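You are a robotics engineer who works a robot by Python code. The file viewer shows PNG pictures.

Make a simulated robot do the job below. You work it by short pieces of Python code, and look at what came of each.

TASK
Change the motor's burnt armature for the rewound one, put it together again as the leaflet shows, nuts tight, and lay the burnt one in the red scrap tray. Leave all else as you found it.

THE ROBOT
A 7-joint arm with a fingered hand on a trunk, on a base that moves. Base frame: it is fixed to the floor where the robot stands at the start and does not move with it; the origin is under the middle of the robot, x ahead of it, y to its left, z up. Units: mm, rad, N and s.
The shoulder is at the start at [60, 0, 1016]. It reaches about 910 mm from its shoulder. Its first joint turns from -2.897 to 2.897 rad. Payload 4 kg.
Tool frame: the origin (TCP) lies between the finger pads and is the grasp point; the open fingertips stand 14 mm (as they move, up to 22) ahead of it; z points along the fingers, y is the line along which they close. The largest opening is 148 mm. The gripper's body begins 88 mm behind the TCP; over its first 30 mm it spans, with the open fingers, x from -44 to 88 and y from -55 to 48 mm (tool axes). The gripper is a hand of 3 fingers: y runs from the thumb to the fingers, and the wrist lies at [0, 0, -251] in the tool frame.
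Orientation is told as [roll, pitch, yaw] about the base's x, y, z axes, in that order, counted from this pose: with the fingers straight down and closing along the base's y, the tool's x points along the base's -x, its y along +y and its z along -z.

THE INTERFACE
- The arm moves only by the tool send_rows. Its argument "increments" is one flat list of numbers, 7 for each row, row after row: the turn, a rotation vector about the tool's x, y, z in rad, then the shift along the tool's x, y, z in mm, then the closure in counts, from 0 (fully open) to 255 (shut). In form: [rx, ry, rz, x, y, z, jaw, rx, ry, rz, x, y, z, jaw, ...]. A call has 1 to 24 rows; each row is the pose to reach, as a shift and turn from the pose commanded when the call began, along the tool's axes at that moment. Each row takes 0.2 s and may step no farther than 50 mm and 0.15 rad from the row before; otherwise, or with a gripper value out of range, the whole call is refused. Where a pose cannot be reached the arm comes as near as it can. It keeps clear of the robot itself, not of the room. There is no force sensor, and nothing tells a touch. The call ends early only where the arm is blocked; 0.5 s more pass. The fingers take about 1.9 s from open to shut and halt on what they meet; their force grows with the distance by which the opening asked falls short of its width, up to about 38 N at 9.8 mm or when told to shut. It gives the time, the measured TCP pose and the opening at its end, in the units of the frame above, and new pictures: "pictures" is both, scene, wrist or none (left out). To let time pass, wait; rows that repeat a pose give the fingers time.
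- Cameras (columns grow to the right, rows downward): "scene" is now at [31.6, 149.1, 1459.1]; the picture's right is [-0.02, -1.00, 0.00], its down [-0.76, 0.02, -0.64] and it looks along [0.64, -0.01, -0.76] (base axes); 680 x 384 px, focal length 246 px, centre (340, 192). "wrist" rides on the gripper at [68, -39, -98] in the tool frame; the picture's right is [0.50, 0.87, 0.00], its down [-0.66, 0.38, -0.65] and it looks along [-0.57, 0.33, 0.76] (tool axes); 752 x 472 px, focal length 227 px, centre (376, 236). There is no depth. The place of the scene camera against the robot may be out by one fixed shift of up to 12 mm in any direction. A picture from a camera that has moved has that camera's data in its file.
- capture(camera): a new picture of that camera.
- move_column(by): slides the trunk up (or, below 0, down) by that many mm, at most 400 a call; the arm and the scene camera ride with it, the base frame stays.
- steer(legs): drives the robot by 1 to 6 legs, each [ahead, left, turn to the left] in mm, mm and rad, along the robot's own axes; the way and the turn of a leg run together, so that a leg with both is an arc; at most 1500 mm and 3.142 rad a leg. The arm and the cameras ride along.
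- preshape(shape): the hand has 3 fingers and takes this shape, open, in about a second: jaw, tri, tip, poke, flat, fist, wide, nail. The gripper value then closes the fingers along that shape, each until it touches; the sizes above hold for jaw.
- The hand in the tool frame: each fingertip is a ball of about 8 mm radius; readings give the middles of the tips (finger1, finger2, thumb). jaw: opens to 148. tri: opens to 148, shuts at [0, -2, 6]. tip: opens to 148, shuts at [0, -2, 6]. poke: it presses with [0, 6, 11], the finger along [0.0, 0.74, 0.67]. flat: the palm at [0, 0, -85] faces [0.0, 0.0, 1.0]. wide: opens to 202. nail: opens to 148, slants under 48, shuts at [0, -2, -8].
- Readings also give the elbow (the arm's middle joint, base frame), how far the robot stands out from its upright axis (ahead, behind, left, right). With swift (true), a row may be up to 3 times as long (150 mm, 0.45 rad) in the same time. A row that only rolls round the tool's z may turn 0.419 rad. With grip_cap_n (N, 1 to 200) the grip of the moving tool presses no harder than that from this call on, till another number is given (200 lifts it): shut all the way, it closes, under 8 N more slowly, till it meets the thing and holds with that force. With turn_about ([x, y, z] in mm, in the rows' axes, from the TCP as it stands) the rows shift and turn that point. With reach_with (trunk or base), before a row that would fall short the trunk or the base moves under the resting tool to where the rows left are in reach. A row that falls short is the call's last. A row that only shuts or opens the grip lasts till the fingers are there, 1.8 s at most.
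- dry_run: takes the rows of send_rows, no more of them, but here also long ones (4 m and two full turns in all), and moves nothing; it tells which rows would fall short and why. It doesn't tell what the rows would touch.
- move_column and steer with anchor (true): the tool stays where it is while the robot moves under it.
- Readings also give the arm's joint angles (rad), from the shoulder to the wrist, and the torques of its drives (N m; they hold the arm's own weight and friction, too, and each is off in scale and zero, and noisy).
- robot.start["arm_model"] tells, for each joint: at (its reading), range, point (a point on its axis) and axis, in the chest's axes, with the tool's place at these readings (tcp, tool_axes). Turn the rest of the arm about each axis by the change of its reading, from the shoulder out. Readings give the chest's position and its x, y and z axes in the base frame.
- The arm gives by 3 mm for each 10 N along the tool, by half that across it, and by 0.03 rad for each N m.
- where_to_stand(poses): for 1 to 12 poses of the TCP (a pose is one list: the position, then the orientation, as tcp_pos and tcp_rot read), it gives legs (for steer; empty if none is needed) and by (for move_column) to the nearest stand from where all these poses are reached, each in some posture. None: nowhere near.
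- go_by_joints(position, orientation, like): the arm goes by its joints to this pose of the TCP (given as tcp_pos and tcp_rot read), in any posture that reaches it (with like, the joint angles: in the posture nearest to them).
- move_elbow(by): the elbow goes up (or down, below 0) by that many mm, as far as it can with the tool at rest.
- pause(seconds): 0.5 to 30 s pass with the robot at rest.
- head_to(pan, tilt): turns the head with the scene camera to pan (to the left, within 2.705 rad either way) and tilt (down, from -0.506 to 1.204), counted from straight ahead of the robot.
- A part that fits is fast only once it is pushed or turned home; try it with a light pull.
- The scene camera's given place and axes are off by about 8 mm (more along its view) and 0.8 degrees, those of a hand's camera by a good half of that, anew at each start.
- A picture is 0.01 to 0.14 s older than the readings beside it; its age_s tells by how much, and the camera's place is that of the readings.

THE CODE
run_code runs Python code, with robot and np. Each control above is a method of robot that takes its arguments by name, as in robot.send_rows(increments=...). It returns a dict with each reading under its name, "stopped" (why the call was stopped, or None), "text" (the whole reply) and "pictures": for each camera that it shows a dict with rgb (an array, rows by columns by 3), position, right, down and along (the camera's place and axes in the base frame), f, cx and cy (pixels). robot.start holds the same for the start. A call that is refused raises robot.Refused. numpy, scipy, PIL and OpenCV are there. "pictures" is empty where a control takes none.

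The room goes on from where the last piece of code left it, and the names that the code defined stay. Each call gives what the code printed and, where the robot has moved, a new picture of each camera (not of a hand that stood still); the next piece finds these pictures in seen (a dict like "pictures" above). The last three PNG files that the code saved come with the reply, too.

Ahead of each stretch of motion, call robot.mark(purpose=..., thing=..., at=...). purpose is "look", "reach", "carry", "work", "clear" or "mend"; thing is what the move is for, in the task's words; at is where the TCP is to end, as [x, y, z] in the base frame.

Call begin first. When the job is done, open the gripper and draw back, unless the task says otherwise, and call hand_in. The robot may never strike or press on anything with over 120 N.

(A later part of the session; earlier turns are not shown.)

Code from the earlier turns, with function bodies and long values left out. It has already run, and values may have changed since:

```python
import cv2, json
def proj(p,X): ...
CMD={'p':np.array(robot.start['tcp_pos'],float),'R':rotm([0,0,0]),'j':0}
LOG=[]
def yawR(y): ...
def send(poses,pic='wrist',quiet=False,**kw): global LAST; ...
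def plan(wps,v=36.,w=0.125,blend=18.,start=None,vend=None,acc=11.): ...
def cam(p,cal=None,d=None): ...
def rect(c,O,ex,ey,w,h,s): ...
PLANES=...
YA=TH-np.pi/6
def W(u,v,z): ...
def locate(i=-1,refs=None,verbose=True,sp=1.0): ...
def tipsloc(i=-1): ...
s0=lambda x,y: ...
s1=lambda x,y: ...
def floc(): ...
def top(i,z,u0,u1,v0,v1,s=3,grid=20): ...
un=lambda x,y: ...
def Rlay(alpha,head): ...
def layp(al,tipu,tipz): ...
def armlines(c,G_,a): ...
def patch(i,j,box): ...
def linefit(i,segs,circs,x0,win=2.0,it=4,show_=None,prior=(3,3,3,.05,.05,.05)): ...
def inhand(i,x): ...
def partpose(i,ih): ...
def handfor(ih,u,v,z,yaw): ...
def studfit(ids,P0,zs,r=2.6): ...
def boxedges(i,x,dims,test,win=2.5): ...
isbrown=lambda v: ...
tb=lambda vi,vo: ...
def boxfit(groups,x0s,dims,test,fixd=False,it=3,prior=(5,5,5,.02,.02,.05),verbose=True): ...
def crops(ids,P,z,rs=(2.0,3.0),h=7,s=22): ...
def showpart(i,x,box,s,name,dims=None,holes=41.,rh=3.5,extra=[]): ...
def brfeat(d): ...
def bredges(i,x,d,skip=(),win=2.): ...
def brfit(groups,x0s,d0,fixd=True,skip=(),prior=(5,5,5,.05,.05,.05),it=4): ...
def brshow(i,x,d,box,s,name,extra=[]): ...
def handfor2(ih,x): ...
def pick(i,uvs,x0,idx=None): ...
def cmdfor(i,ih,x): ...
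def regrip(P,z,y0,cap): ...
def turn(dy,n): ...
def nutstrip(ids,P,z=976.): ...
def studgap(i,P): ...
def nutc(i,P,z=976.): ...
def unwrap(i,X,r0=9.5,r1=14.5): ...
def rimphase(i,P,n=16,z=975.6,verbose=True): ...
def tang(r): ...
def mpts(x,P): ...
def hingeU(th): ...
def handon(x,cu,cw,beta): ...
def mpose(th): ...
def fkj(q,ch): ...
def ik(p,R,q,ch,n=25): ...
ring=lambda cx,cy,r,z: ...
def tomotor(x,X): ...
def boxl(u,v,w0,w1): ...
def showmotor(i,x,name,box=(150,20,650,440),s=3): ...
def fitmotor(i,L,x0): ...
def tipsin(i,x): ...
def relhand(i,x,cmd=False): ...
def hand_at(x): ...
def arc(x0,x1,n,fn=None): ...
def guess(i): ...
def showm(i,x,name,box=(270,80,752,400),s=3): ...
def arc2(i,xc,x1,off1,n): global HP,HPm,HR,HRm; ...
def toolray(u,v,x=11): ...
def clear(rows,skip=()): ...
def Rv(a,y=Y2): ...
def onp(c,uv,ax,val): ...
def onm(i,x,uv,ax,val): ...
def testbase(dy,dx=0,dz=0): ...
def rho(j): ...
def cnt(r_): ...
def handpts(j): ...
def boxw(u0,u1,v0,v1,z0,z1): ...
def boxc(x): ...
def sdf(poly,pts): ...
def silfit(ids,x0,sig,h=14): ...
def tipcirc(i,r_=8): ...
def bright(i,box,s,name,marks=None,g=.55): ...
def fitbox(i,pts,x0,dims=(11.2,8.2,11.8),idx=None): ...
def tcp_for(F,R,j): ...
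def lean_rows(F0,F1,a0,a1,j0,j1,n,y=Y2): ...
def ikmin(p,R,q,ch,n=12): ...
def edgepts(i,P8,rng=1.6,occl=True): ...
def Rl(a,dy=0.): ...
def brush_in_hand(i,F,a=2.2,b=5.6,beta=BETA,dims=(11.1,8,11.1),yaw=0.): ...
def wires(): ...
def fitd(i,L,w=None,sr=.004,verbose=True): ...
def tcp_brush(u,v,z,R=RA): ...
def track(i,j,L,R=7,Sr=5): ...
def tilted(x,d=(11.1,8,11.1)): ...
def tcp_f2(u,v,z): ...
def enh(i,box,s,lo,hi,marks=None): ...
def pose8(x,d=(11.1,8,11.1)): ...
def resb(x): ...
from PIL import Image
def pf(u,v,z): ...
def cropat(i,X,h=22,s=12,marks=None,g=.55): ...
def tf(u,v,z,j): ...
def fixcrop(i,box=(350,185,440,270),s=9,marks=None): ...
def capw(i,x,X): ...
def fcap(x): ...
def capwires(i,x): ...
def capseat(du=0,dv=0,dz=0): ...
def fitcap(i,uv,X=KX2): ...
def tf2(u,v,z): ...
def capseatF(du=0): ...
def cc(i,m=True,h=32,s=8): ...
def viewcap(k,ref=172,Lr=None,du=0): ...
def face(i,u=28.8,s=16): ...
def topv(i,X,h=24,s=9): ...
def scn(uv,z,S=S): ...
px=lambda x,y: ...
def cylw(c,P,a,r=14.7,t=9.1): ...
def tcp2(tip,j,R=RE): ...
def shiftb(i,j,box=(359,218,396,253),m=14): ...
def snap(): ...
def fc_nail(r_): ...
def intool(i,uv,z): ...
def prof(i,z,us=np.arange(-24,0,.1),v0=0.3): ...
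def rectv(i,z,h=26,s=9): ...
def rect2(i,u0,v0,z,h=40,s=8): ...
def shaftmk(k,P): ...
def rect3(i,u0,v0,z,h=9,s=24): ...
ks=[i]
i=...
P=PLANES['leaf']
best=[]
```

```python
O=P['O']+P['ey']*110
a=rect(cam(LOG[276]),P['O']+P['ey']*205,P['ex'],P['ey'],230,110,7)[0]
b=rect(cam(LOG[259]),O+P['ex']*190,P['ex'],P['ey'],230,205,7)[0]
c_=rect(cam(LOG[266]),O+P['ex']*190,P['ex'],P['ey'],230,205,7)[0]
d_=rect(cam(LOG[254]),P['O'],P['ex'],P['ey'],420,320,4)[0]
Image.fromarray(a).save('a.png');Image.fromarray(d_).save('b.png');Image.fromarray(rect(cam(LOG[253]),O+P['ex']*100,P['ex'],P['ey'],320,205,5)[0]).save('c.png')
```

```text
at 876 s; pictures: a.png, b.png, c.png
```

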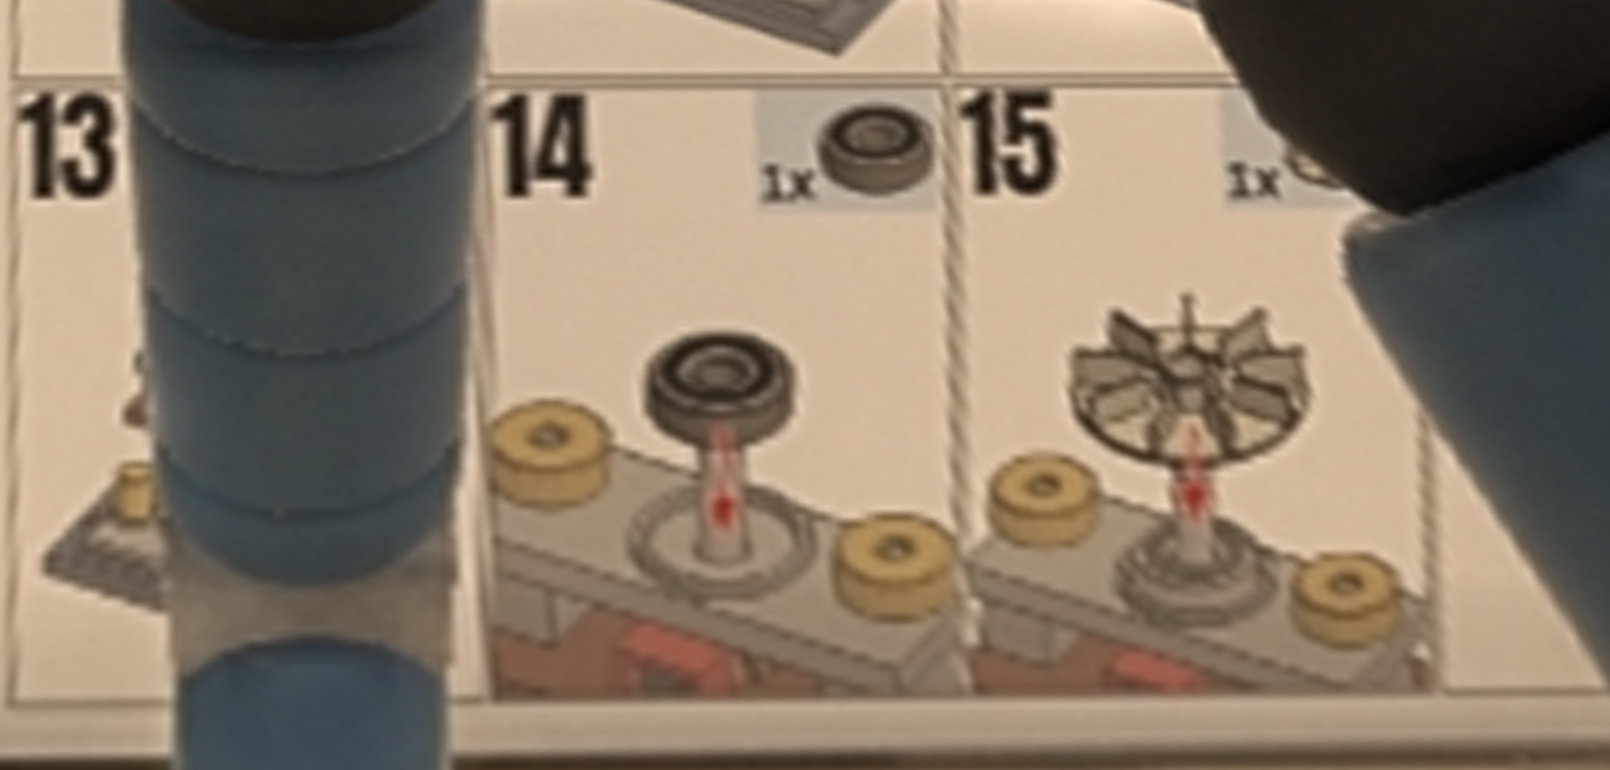

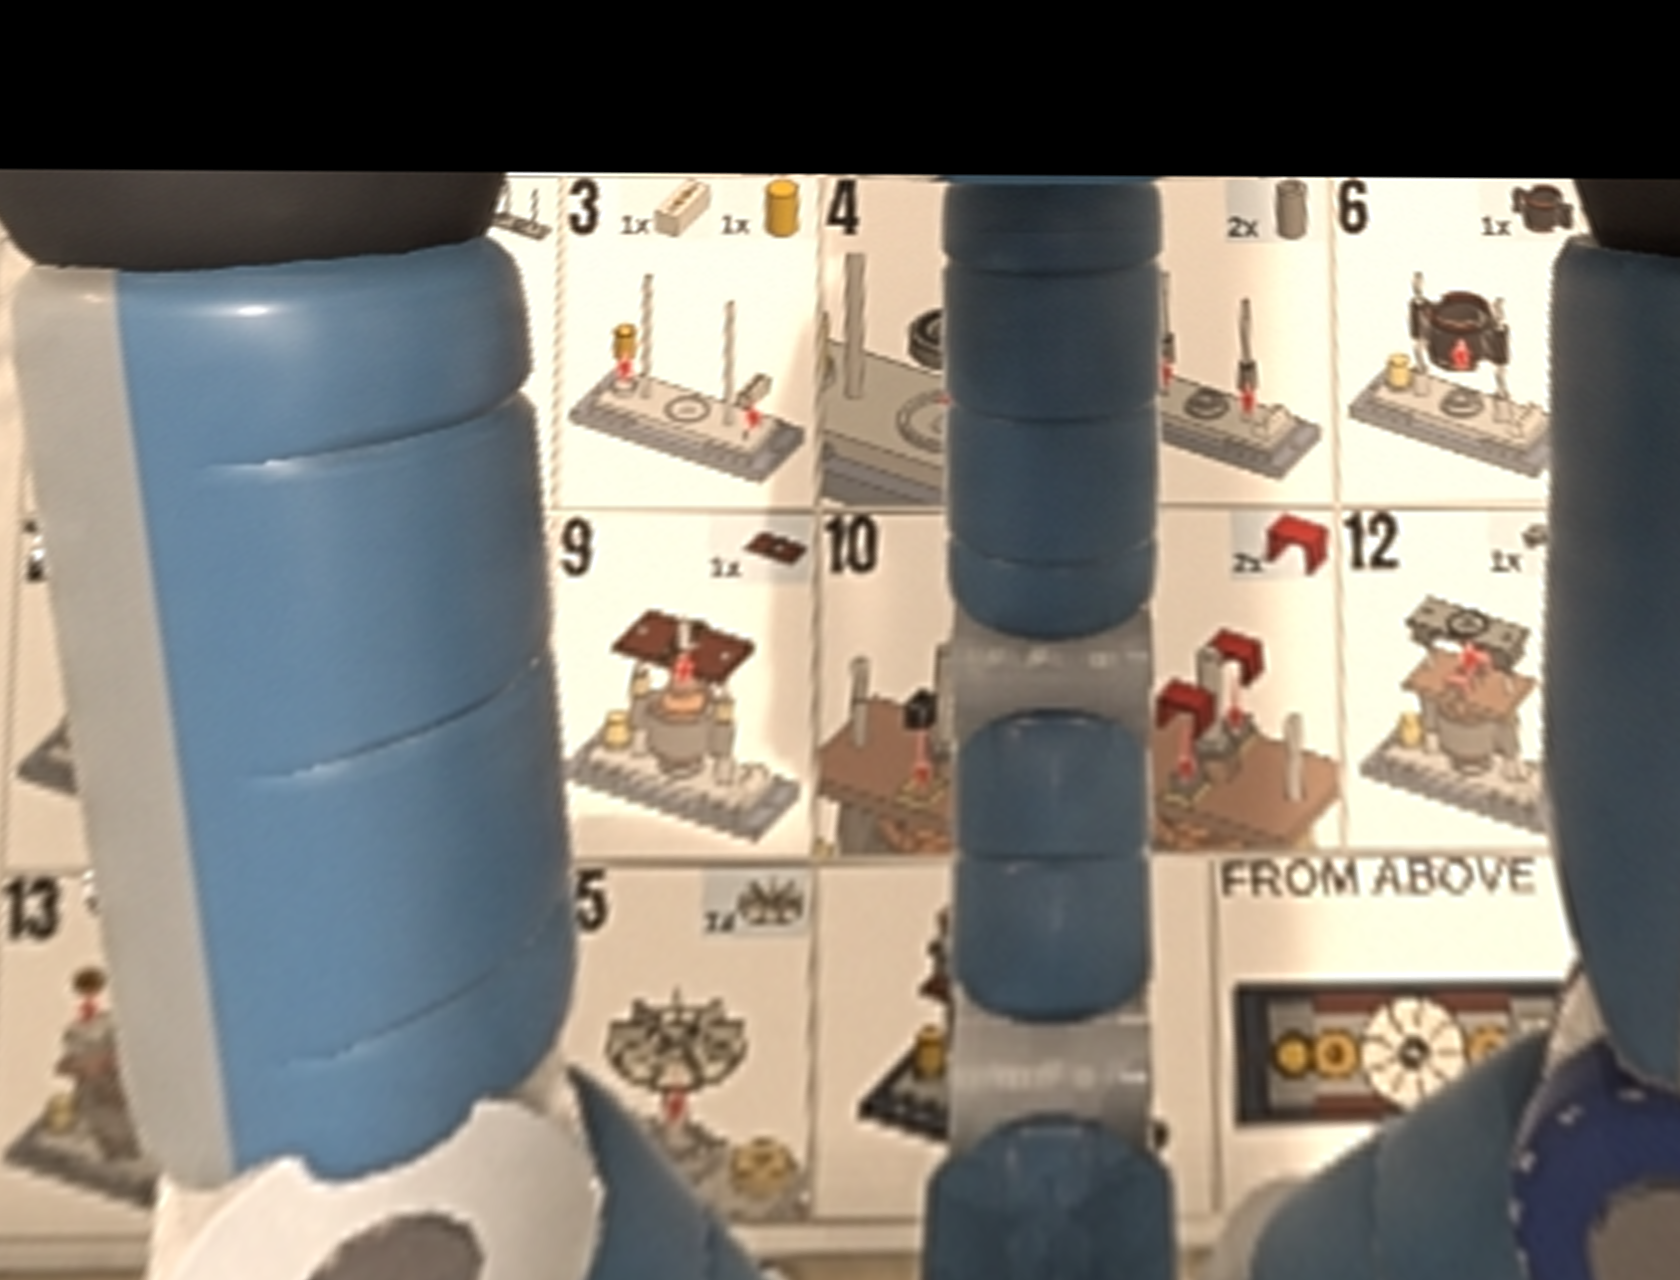

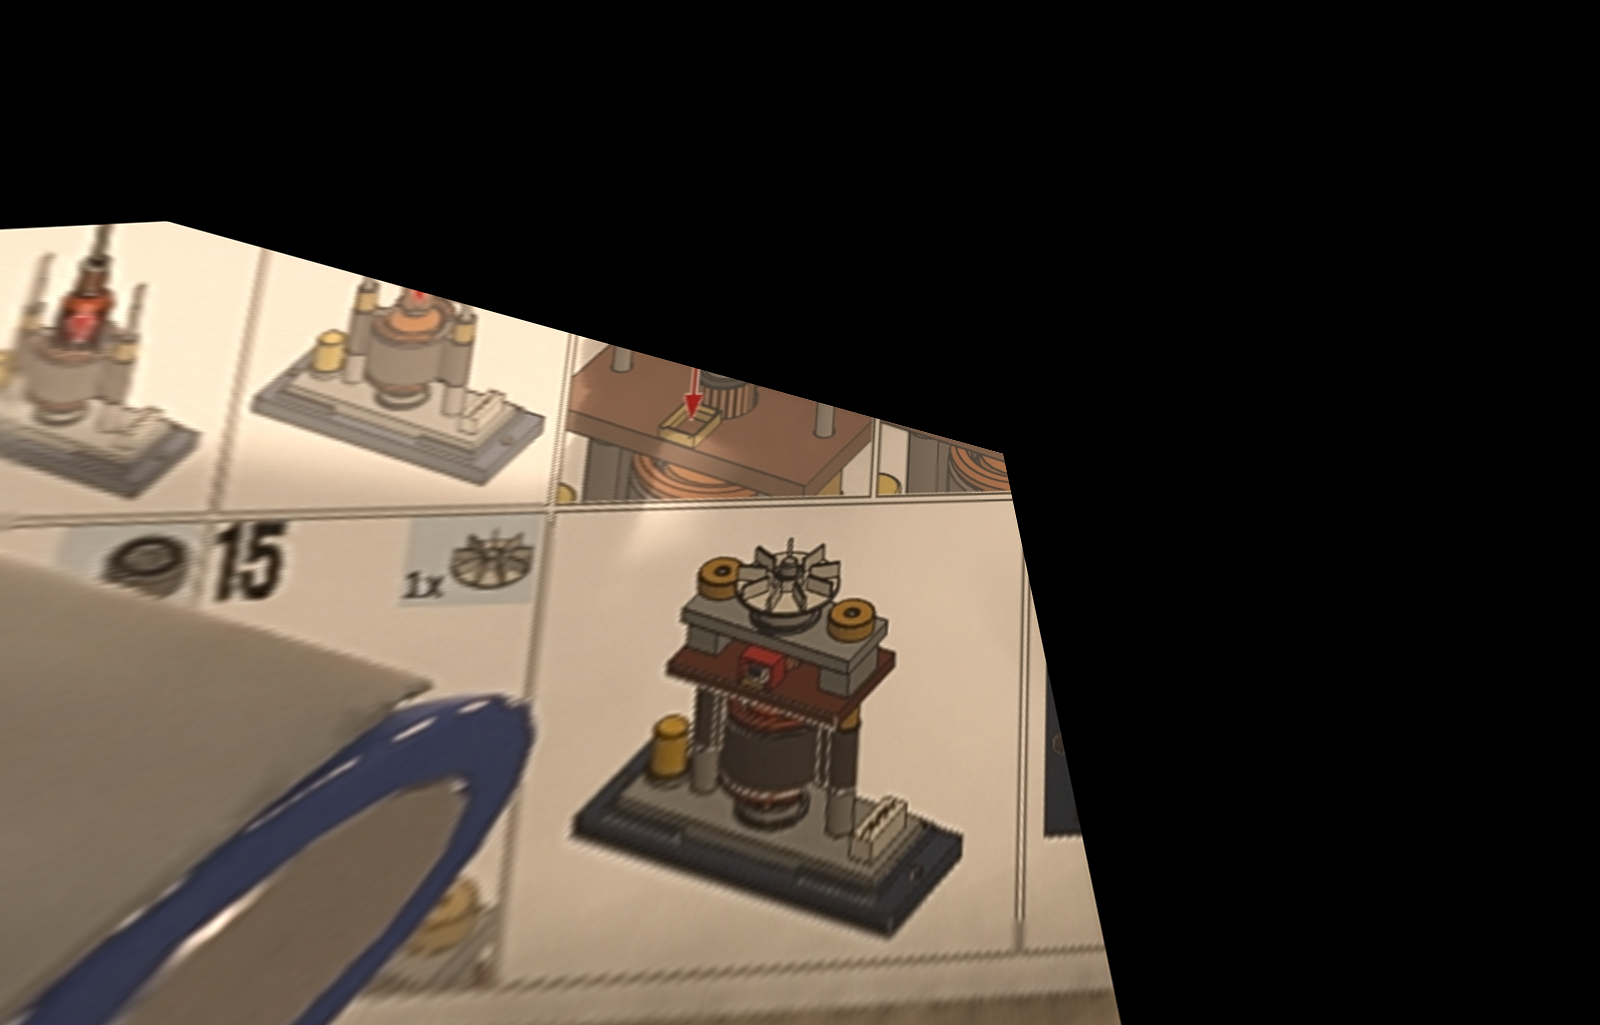

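```python
def polar(i,z,c0=(0,0)):
    c=cam(LOG[i]);th=np.radians(np.arange(0,360,.5));G_=cv2.cvtColor(LOG[i]['rgb'],cv2.COLOR_RGB2GRAY).astype(np.float32);out=0
    for r_ in np.arange(13,19,.5):
        X=np.array([W(c0[0]+r_*np.cos(t),c0[1]+r_*np.sin(t),z) for t in th]);m=proj(c,X).astype(np.float32);out=out+cv2.remap(G_,m[None,:,0],m[None,:,1],cv2.INTER_CUBIC)[0]
    from scipy.ndimage import gaussian_filter1d as gf
    from scipy.signal import find_peaks
    d=gf(out,2,mode='wrap')-gf(out,12,mode='wrap');pk,_=find_peaks(d,distance=50,height=d.max()*.2);return np.degrees(th[pk])
for k in(2,3,286): 
    if 'T' not in LOG[k]: locate(k)
    a=polar(k,989.3);print(k,a,np.round(np.degrees(np.angle(np.exp(9j*np.radians(a)).sum()))/9,1))
Image.fromarray(np.hstack([rect3(k,0,0,989.3,h=34,s=8) for k in(2,3,286)])).save('a.png')
```

```text
2 [ 28.5  67.5 108.  149.5 191.  232.5 273.  312.  349.5] -9.8
3 [ 29.   67.5 107.5 149.5 190.5 232.5 273.5 312.5 350.5] -9.7
286 [ 19.   58.5  99.  141.  183.  223.5 264.  303.  341. ] -18.7
at 876 s; pictures: a.png
```

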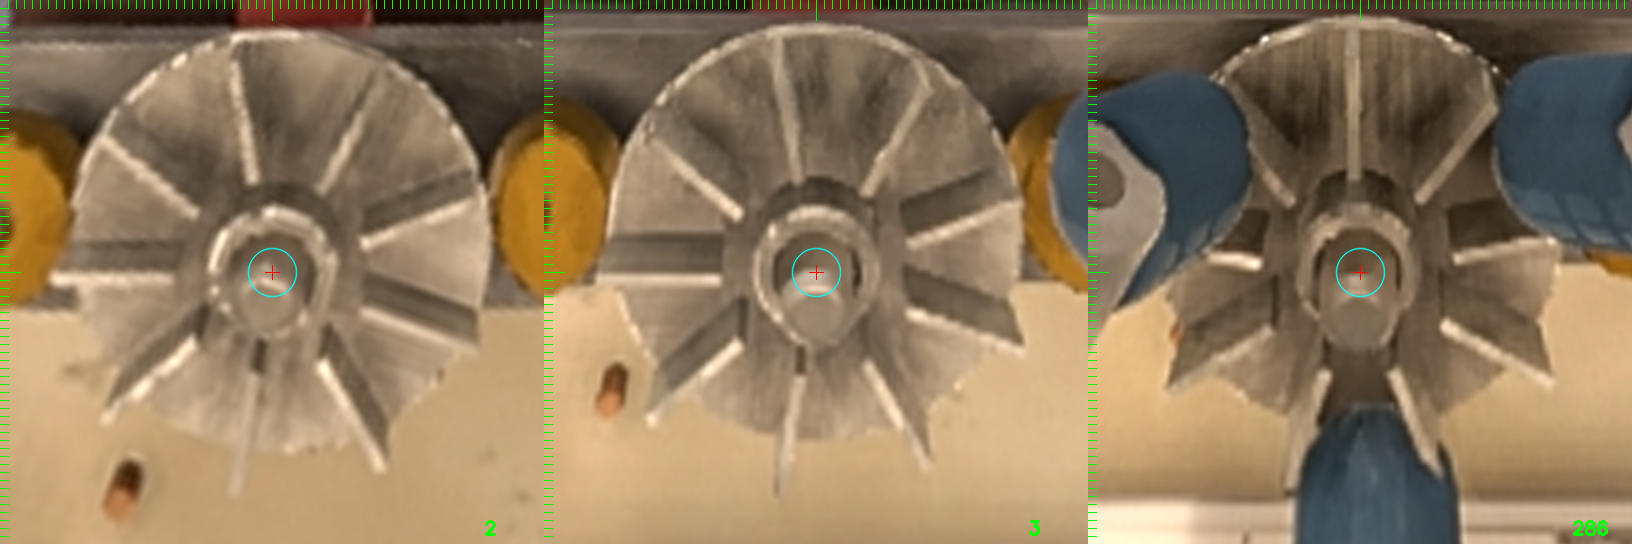

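```python
robot.mark(purpose='work',thing='fan: seat it as the leaflet shows',at=W(0.6,2,990.5).tolist())
YF=YA+0.157
send([(W(1.4,2.4,991.8),yawR(YA+.05),255),(W(1.3,2.45,991.6),yawR(YA+.11),255),(W(1.2,2.5,991.2),yawR(YF),255)]+[(W(1.2,2.5,z),yawR(YF),255) for z in(989,986.5,984.5,984.5)],quiet=True);i=len(LOG)-1;locate(i);print(floc())
a=polar(i,989.3);print(a,np.round(np.degrees(np.angle(np.exp(9j*np.radians(a)).sum()))/9,1))
Image.fromarray(np.hstack([rect3(k,0,0,989.3,h=34,s=8) for k in(3,i)])).save('a.png')
```

```text
pic 287
 pic 287 n 1344 err 0.14 TCP loc [  0.36   2.17 990.11] minus cmd [-0.84 -0.33  5.61] rpy [-0.0036, -0.0034, -0.0407]
[-0.5 -0.2 19.2]
[ 31.   71.  110.5 150.  190.5 227.5 270.  310.5 351.5] -9.7
at 878 s; pictures: scene, wrist, a.png
```

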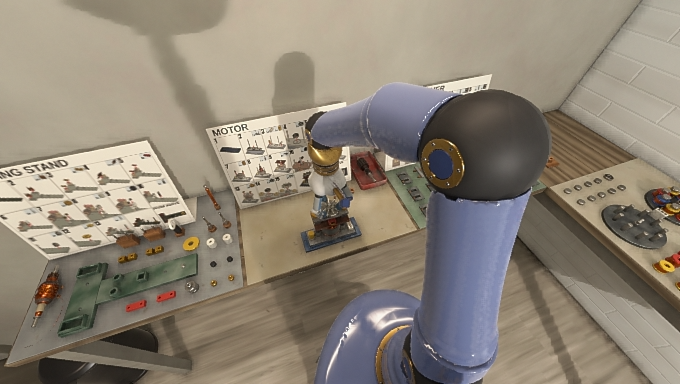

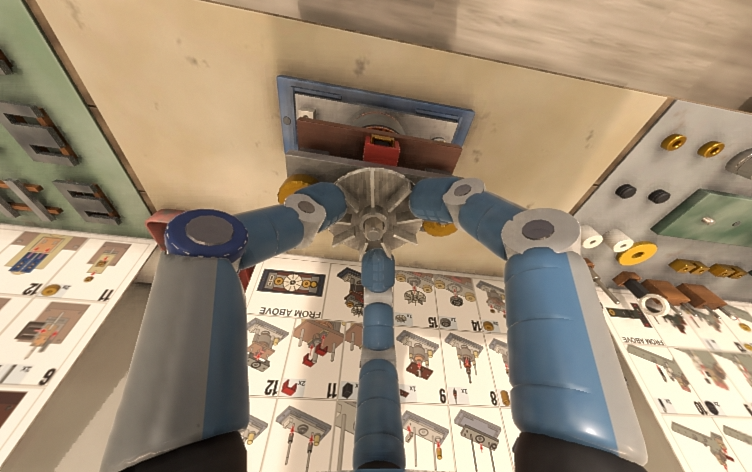

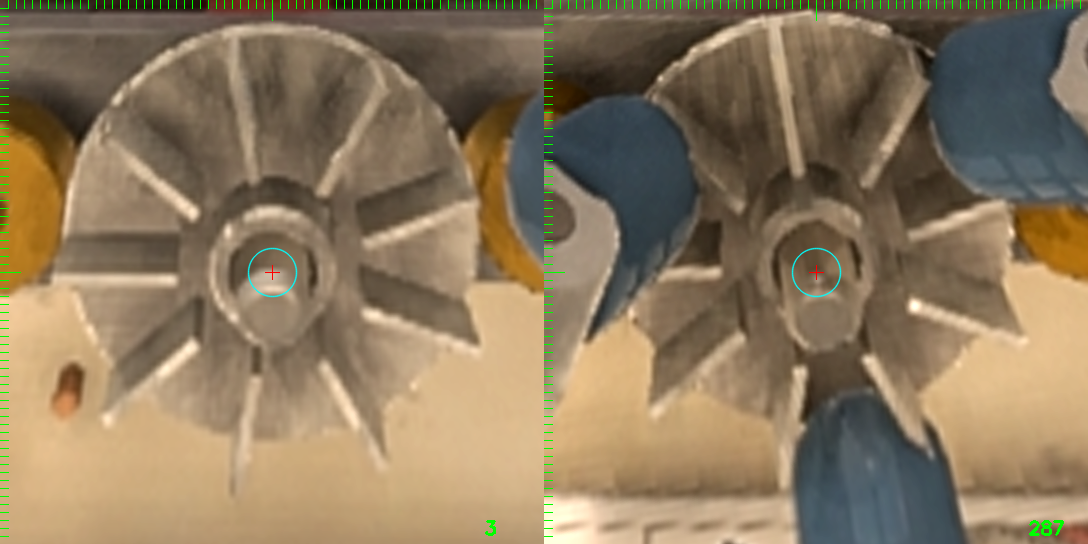

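```python
robot.mark(purpose='clear',thing='fan',at=W(0,0,1040).tolist())
Rf=yawR(YF)
r0=[(W(1.2,2.5,987.5),Rf,255),(W(1.2,2.5,990.6),Rf,255),(W(1.2,2.5,990.9),Rf,178),(W(1.2,2.4,991.8),Rf,166)]
rows=plan([(W(1,2,1003),YF,140,9),(W(0.8,0.5,1016),YF-.08,110,12)],v=12,blend=3,start=r0[-1])
send(r0+rows);i=len(LOG)-1;locate(i);print(floc())
a=polar(i,989.3);print(a,np.round(np.degrees(np.angle(np.exp(9j*np.radians(a)).sum()))/9,1))
Image.fromarray(np.vstack([np.hstack([rect3(k,0,0,989.3,h=36,s=9) for k in(3,i)]),np.hstack([rect3(k,2,0,989.3,h=12,s=27) for k in(3,i)])])).save('a.png')
```

```text
t 880.2 pos [429.7, 176.2, 1015.0] rot [-0.004, -0.003, -0.124] w 83.3 stop None 
 cmd [ 429.75  176.23 1016.  ] [0.0, 0.0, -0.128] 110.0 tips [[43.7, 23.8, 5.3], [-43.3, 25.2, 6.4], [-0.2, -50.3, 5.8]] 
 q [-0.162, 0.248, 0.337, 1.89, -0.099, 1.019, -0.902] tau [0.41, -9.78, 0.62, -6.29, -0.08, 0.13, -0.05]
 pic 288
 pic 288 n 1726 err 0.13 TCP loc [   0.81    0.57 1014.67] minus cmd [ 0.01  0.07 -1.33] rpy [-0.0033, -0.002, -0.1264]
[ 0.1  0.4 -0.1]
[ 29.   69.5 109.5 150.5 190.5 230.  270.  309.5 349. ] -10.3
at 880 s; pictures: scene, wrist, a.png
```

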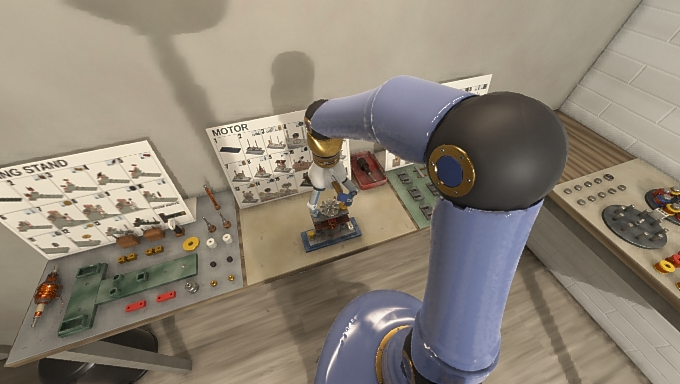

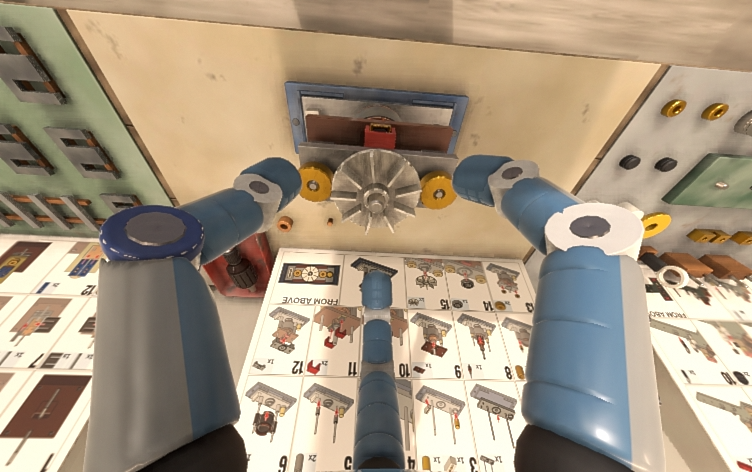

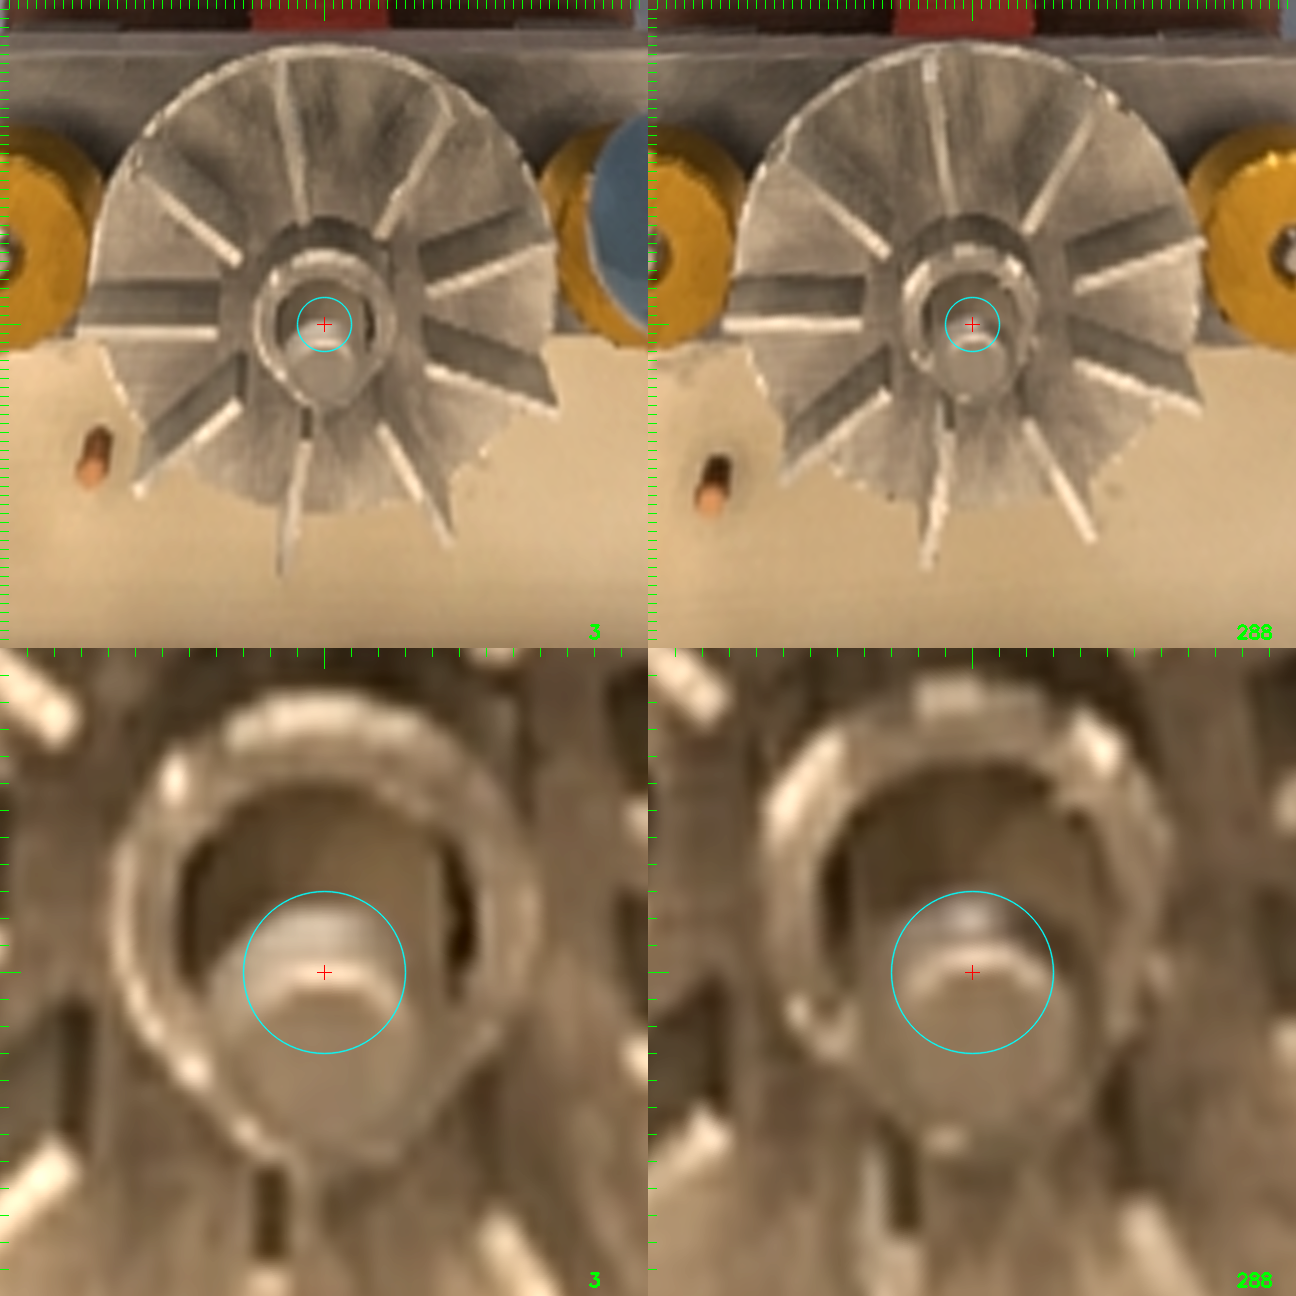

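```python
robot.mark(purpose='work',thing='fan: press it home from above',at=W(0,0,1001).tolist())
rows=plan([(W(0.9,0.4,1009),YF+.01,226,10),(W(0.9,0.4,1003),YF+.01,226,4)],v=10,blend=2)
rows+=[(W(0.9,0.5,z),yawR(YF+.01),226) for z in(1000.5,998,995.5,994,994)]
send(rows,grip_cap_n=20);i=len(LOG)-1;locate(i);print(floc(),tipsloc(i))
Image.fromarray(np.hstack([rect3(k,0,0,989.3,h=36,s=9) for k in(288,i)])).save('a.png')
```

```text
t 883.0 pos [429.8, 176.1, 999.8] rot [-0.004, -0.005, -0.035] w 16.2 stop None 
 cmd [429.85 176.27 994.  ] [0.0, 0.0, -0.038] 226 tips [[11.4, 6.1, 3.6], [-10.9, 5.7, 3.6], [1.0, -13.4, 3.7]] 
 q [-0.157, 0.271, 0.346, 1.913, -0.117, 0.976, -0.976] tau [-0.25, -3.6, 0.4, -0.49, 0.09, 0.02, 0.04]
 pic 289
 pic 289 n 1134 err 0.13 TCP loc [   0.83    0.38 1000.25] minus cmd [-0.07 -0.12  6.25] rpy [-0.0044, -0.0056, -0.0364]
[ 0.4 -0.4 17.6] [[ -7.73  10.05 996.56]
 [ 13.04   1.91 996.69]
 [ -4.76 -11.85 996.6 ]]
at 883 s; pictures: scene, wrist, a.png
```

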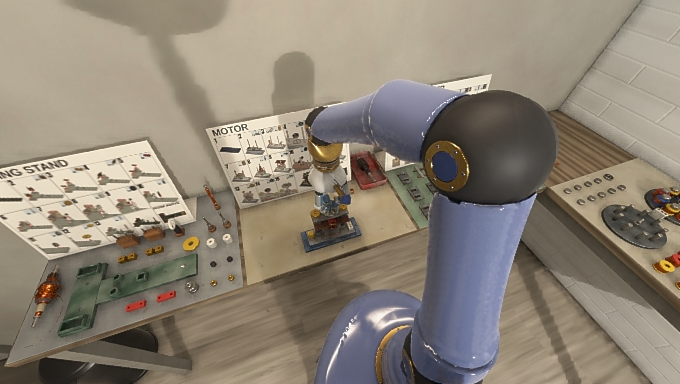

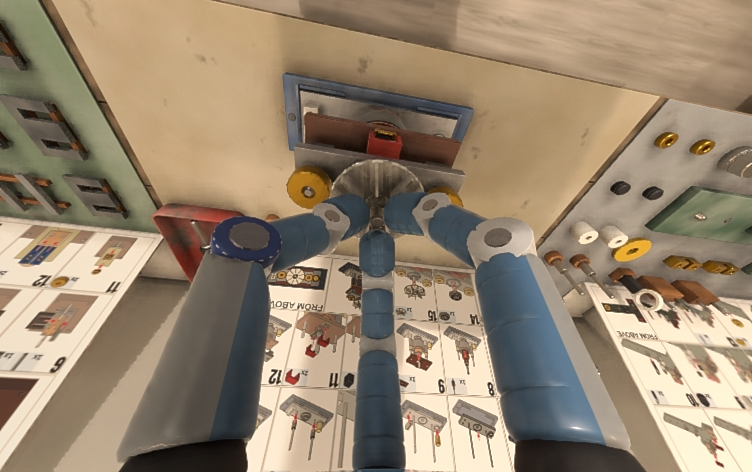

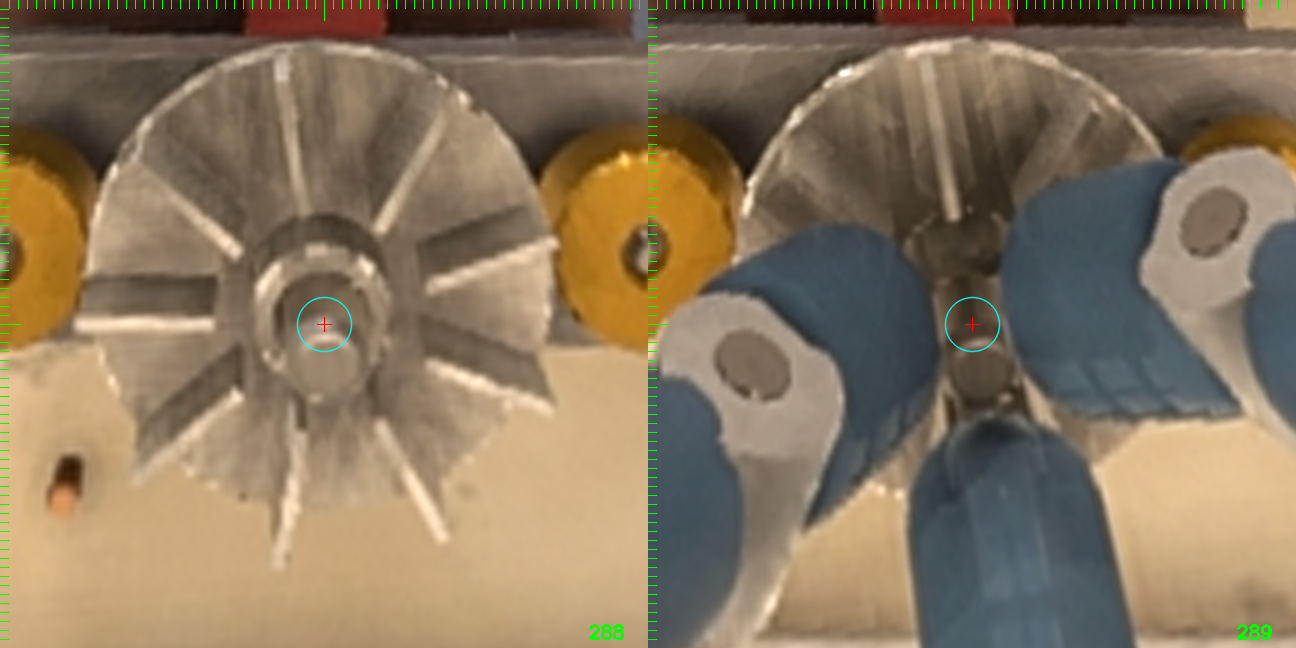

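```python
robot.mark(purpose='clear',thing='fan',at=W(-40,0,1090).tolist())
Rf=yawR(YF+.01)
r0=[(W(0.9,0.5,997),Rf,226),(W(0.9,0.5,1001),Rf,226),(W(0.9,0.5,1005),Rf,220)]
rows=plan([(W(0.8,0.5,1012),YF-.03,190,10),(W(0.8,0.5,1018),YF-.08,130,12)],v=12,blend=3,start=r0[-1])
send(r0+rows);i=len(LOG)-1;locate(i);print(floc())
a=polar(i,989.3);print(a,np.round(np.degrees(np.angle(np.exp(9j*np.radians(a)).sum()))/9,1))
Image.fromarray(np.vstack([np.hstack([rect3(k,0,0,989.3,h=36,s=8) for k in(3,288,i)]),np.hstack([rect3(k,2,0,989.3,h=12,s=24) for k in(3,288,i)])])).save('a.png')
```

```text
t 885.1 pos [430.0, 177.4, 1016.2] rot [-0.004, -0.001, -0.122] w 70.4 stop None 
 cmd [ 429.75  176.23 1018.  ] [0.0, 0.0, -0.128] 130.0 tips [[36.9, 22.1, 6.0], [-37.5, 20.9, 5.9], [0.3, -43.6, 5.9]] 
 q [-0.161, 0.244, 0.337, 1.89, -0.098, 1.023, -0.908] tau [0.17, -9.71, 0.64, -6.13, -0.03, 0.04, -0.05]
 pic 290
 pic 290 n 1719 err 0.14 TCP loc [   0.25    0.48 1016.39] minus cmd [-0.55 -0.02 -1.61] rpy [-0.0036, -0.0015, -0.1226]
[-0.1  0.1  0.4]
[ 29.5  68.  107.5 148.  189.5 230.  271.  311.  350.5] -10.6
at 885 s; pictures: scene, wrist, a.png
```

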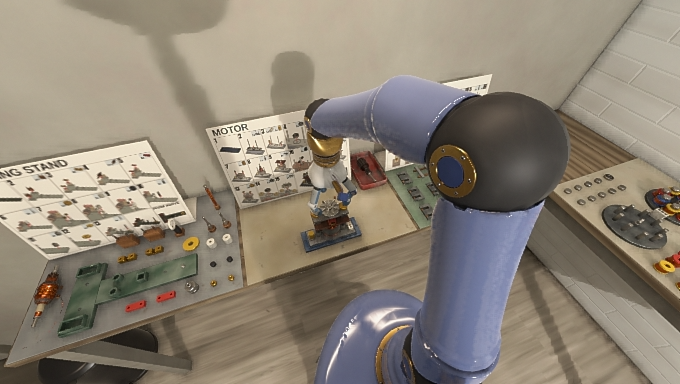

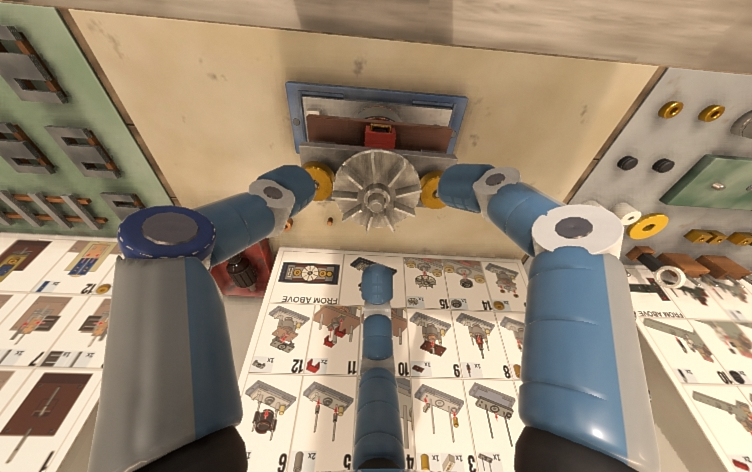

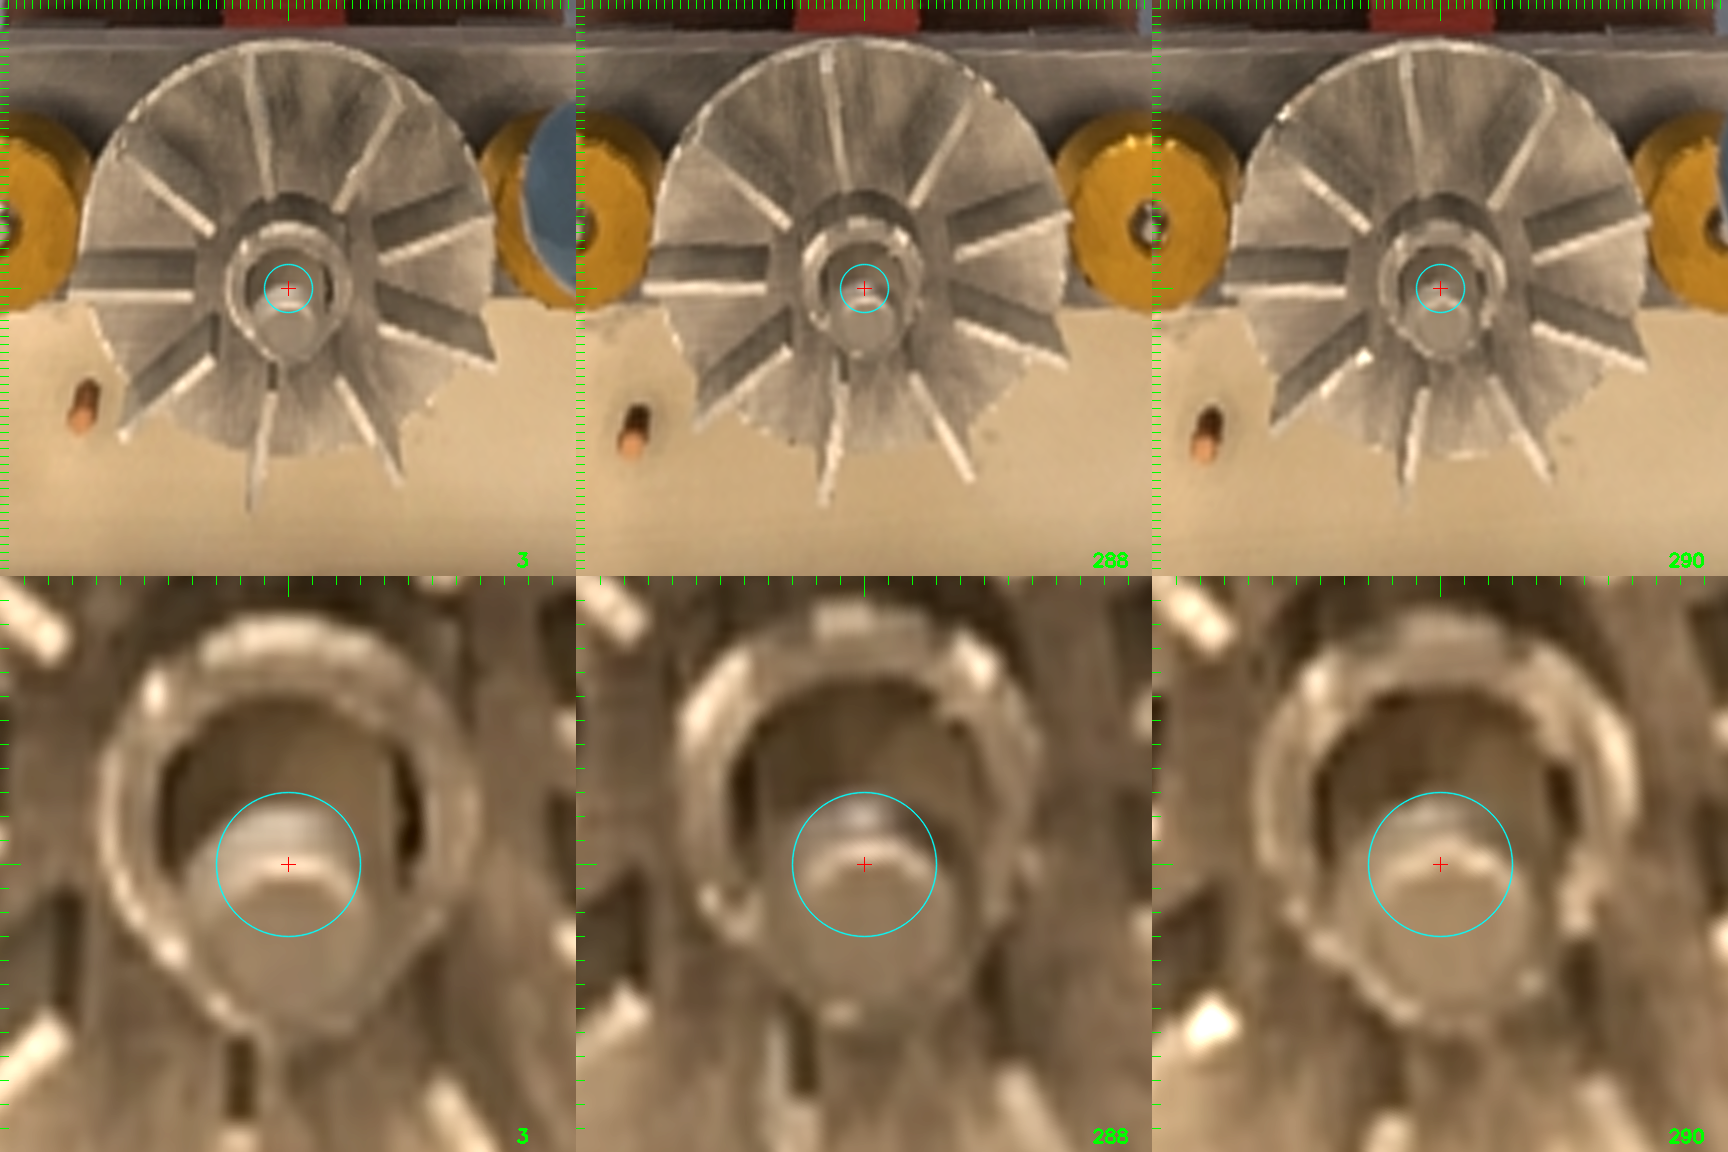

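```python
robot.mark(purpose='clear',thing='motor',at=W(-95,0,1085).tolist())
rows=plan([(W(-15,0,1060),YF-.1,70,26),(W(-95,0,1085),YA,0,26)],v=26,blend=25)
print(clear(rows))
r=send(rows,pic='both');i=len(LOG)-1;locate(i)
Image.fromarray(LOG[i]['rgb']).resize((1504,944),Image.LANCZOS).save('b.png')
S1=r['pictures']['scene'];S0=robot.start['pictures']['scene']
Image.fromarray(np.vstack([np.array(Image.fromarray(s_['rgb'][60:370]).resize((1700,775),Image.LANCZOS)) for s_ in(S0,S1)])).save('a.png')
```

```text
{'foot': (175.3, 0), 'body': (80.8, 0), 'plate': (72.3, 0), 'caps': (58.7, 0), 'brk': (46.1, 0), 'shaft': (37.5, 0), 'nutR': (32.8, 0), 'studL': (38.9, 0), 'capac': (130.8, 0), 'peg': (198.4, 0), 'mat': (182.5, 0), 'fan': (223.6, 0), 'nutL': (34.2, 0), 'socket': (221.7, 0), 'tray': (240.7, 0), 'foot2': (168.8, 0), 'foot3': (161.8, 0), 'term': (149.7, 0), 'leaf': (166.8, 0)}
t 887.1 pos [339.1, 145.9, 1084.8] rot [-0.005, -0.001, -0.197] w 132.2 stop None 
 cmd [ 338.94  145.71 1085.  ] [0.0, 0.0, -0.205] 0.0 tips [[68.7, 40.9, 5.9], [-67.8, 39.6, 7.8], [0.7, -78.2, 6.3]] 
 q [-0.133, -0.112, 0.332, 2.068, 0.035, 1.183, -0.922] tau [-0.37, -5.22, -0.02, -6.63, -0.01, 0.14, 0.03]
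 pic 291
 pic 291 n 1514 err 0.13 TCP loc [ -95.07   -0.6  1083.97] minus cmd [-0.07 -0.6  -1.03] rpy [-0.0057, 0.0006, -0.1977]
at 887 s; pictures: scene, wrist, b.png, a.png
```

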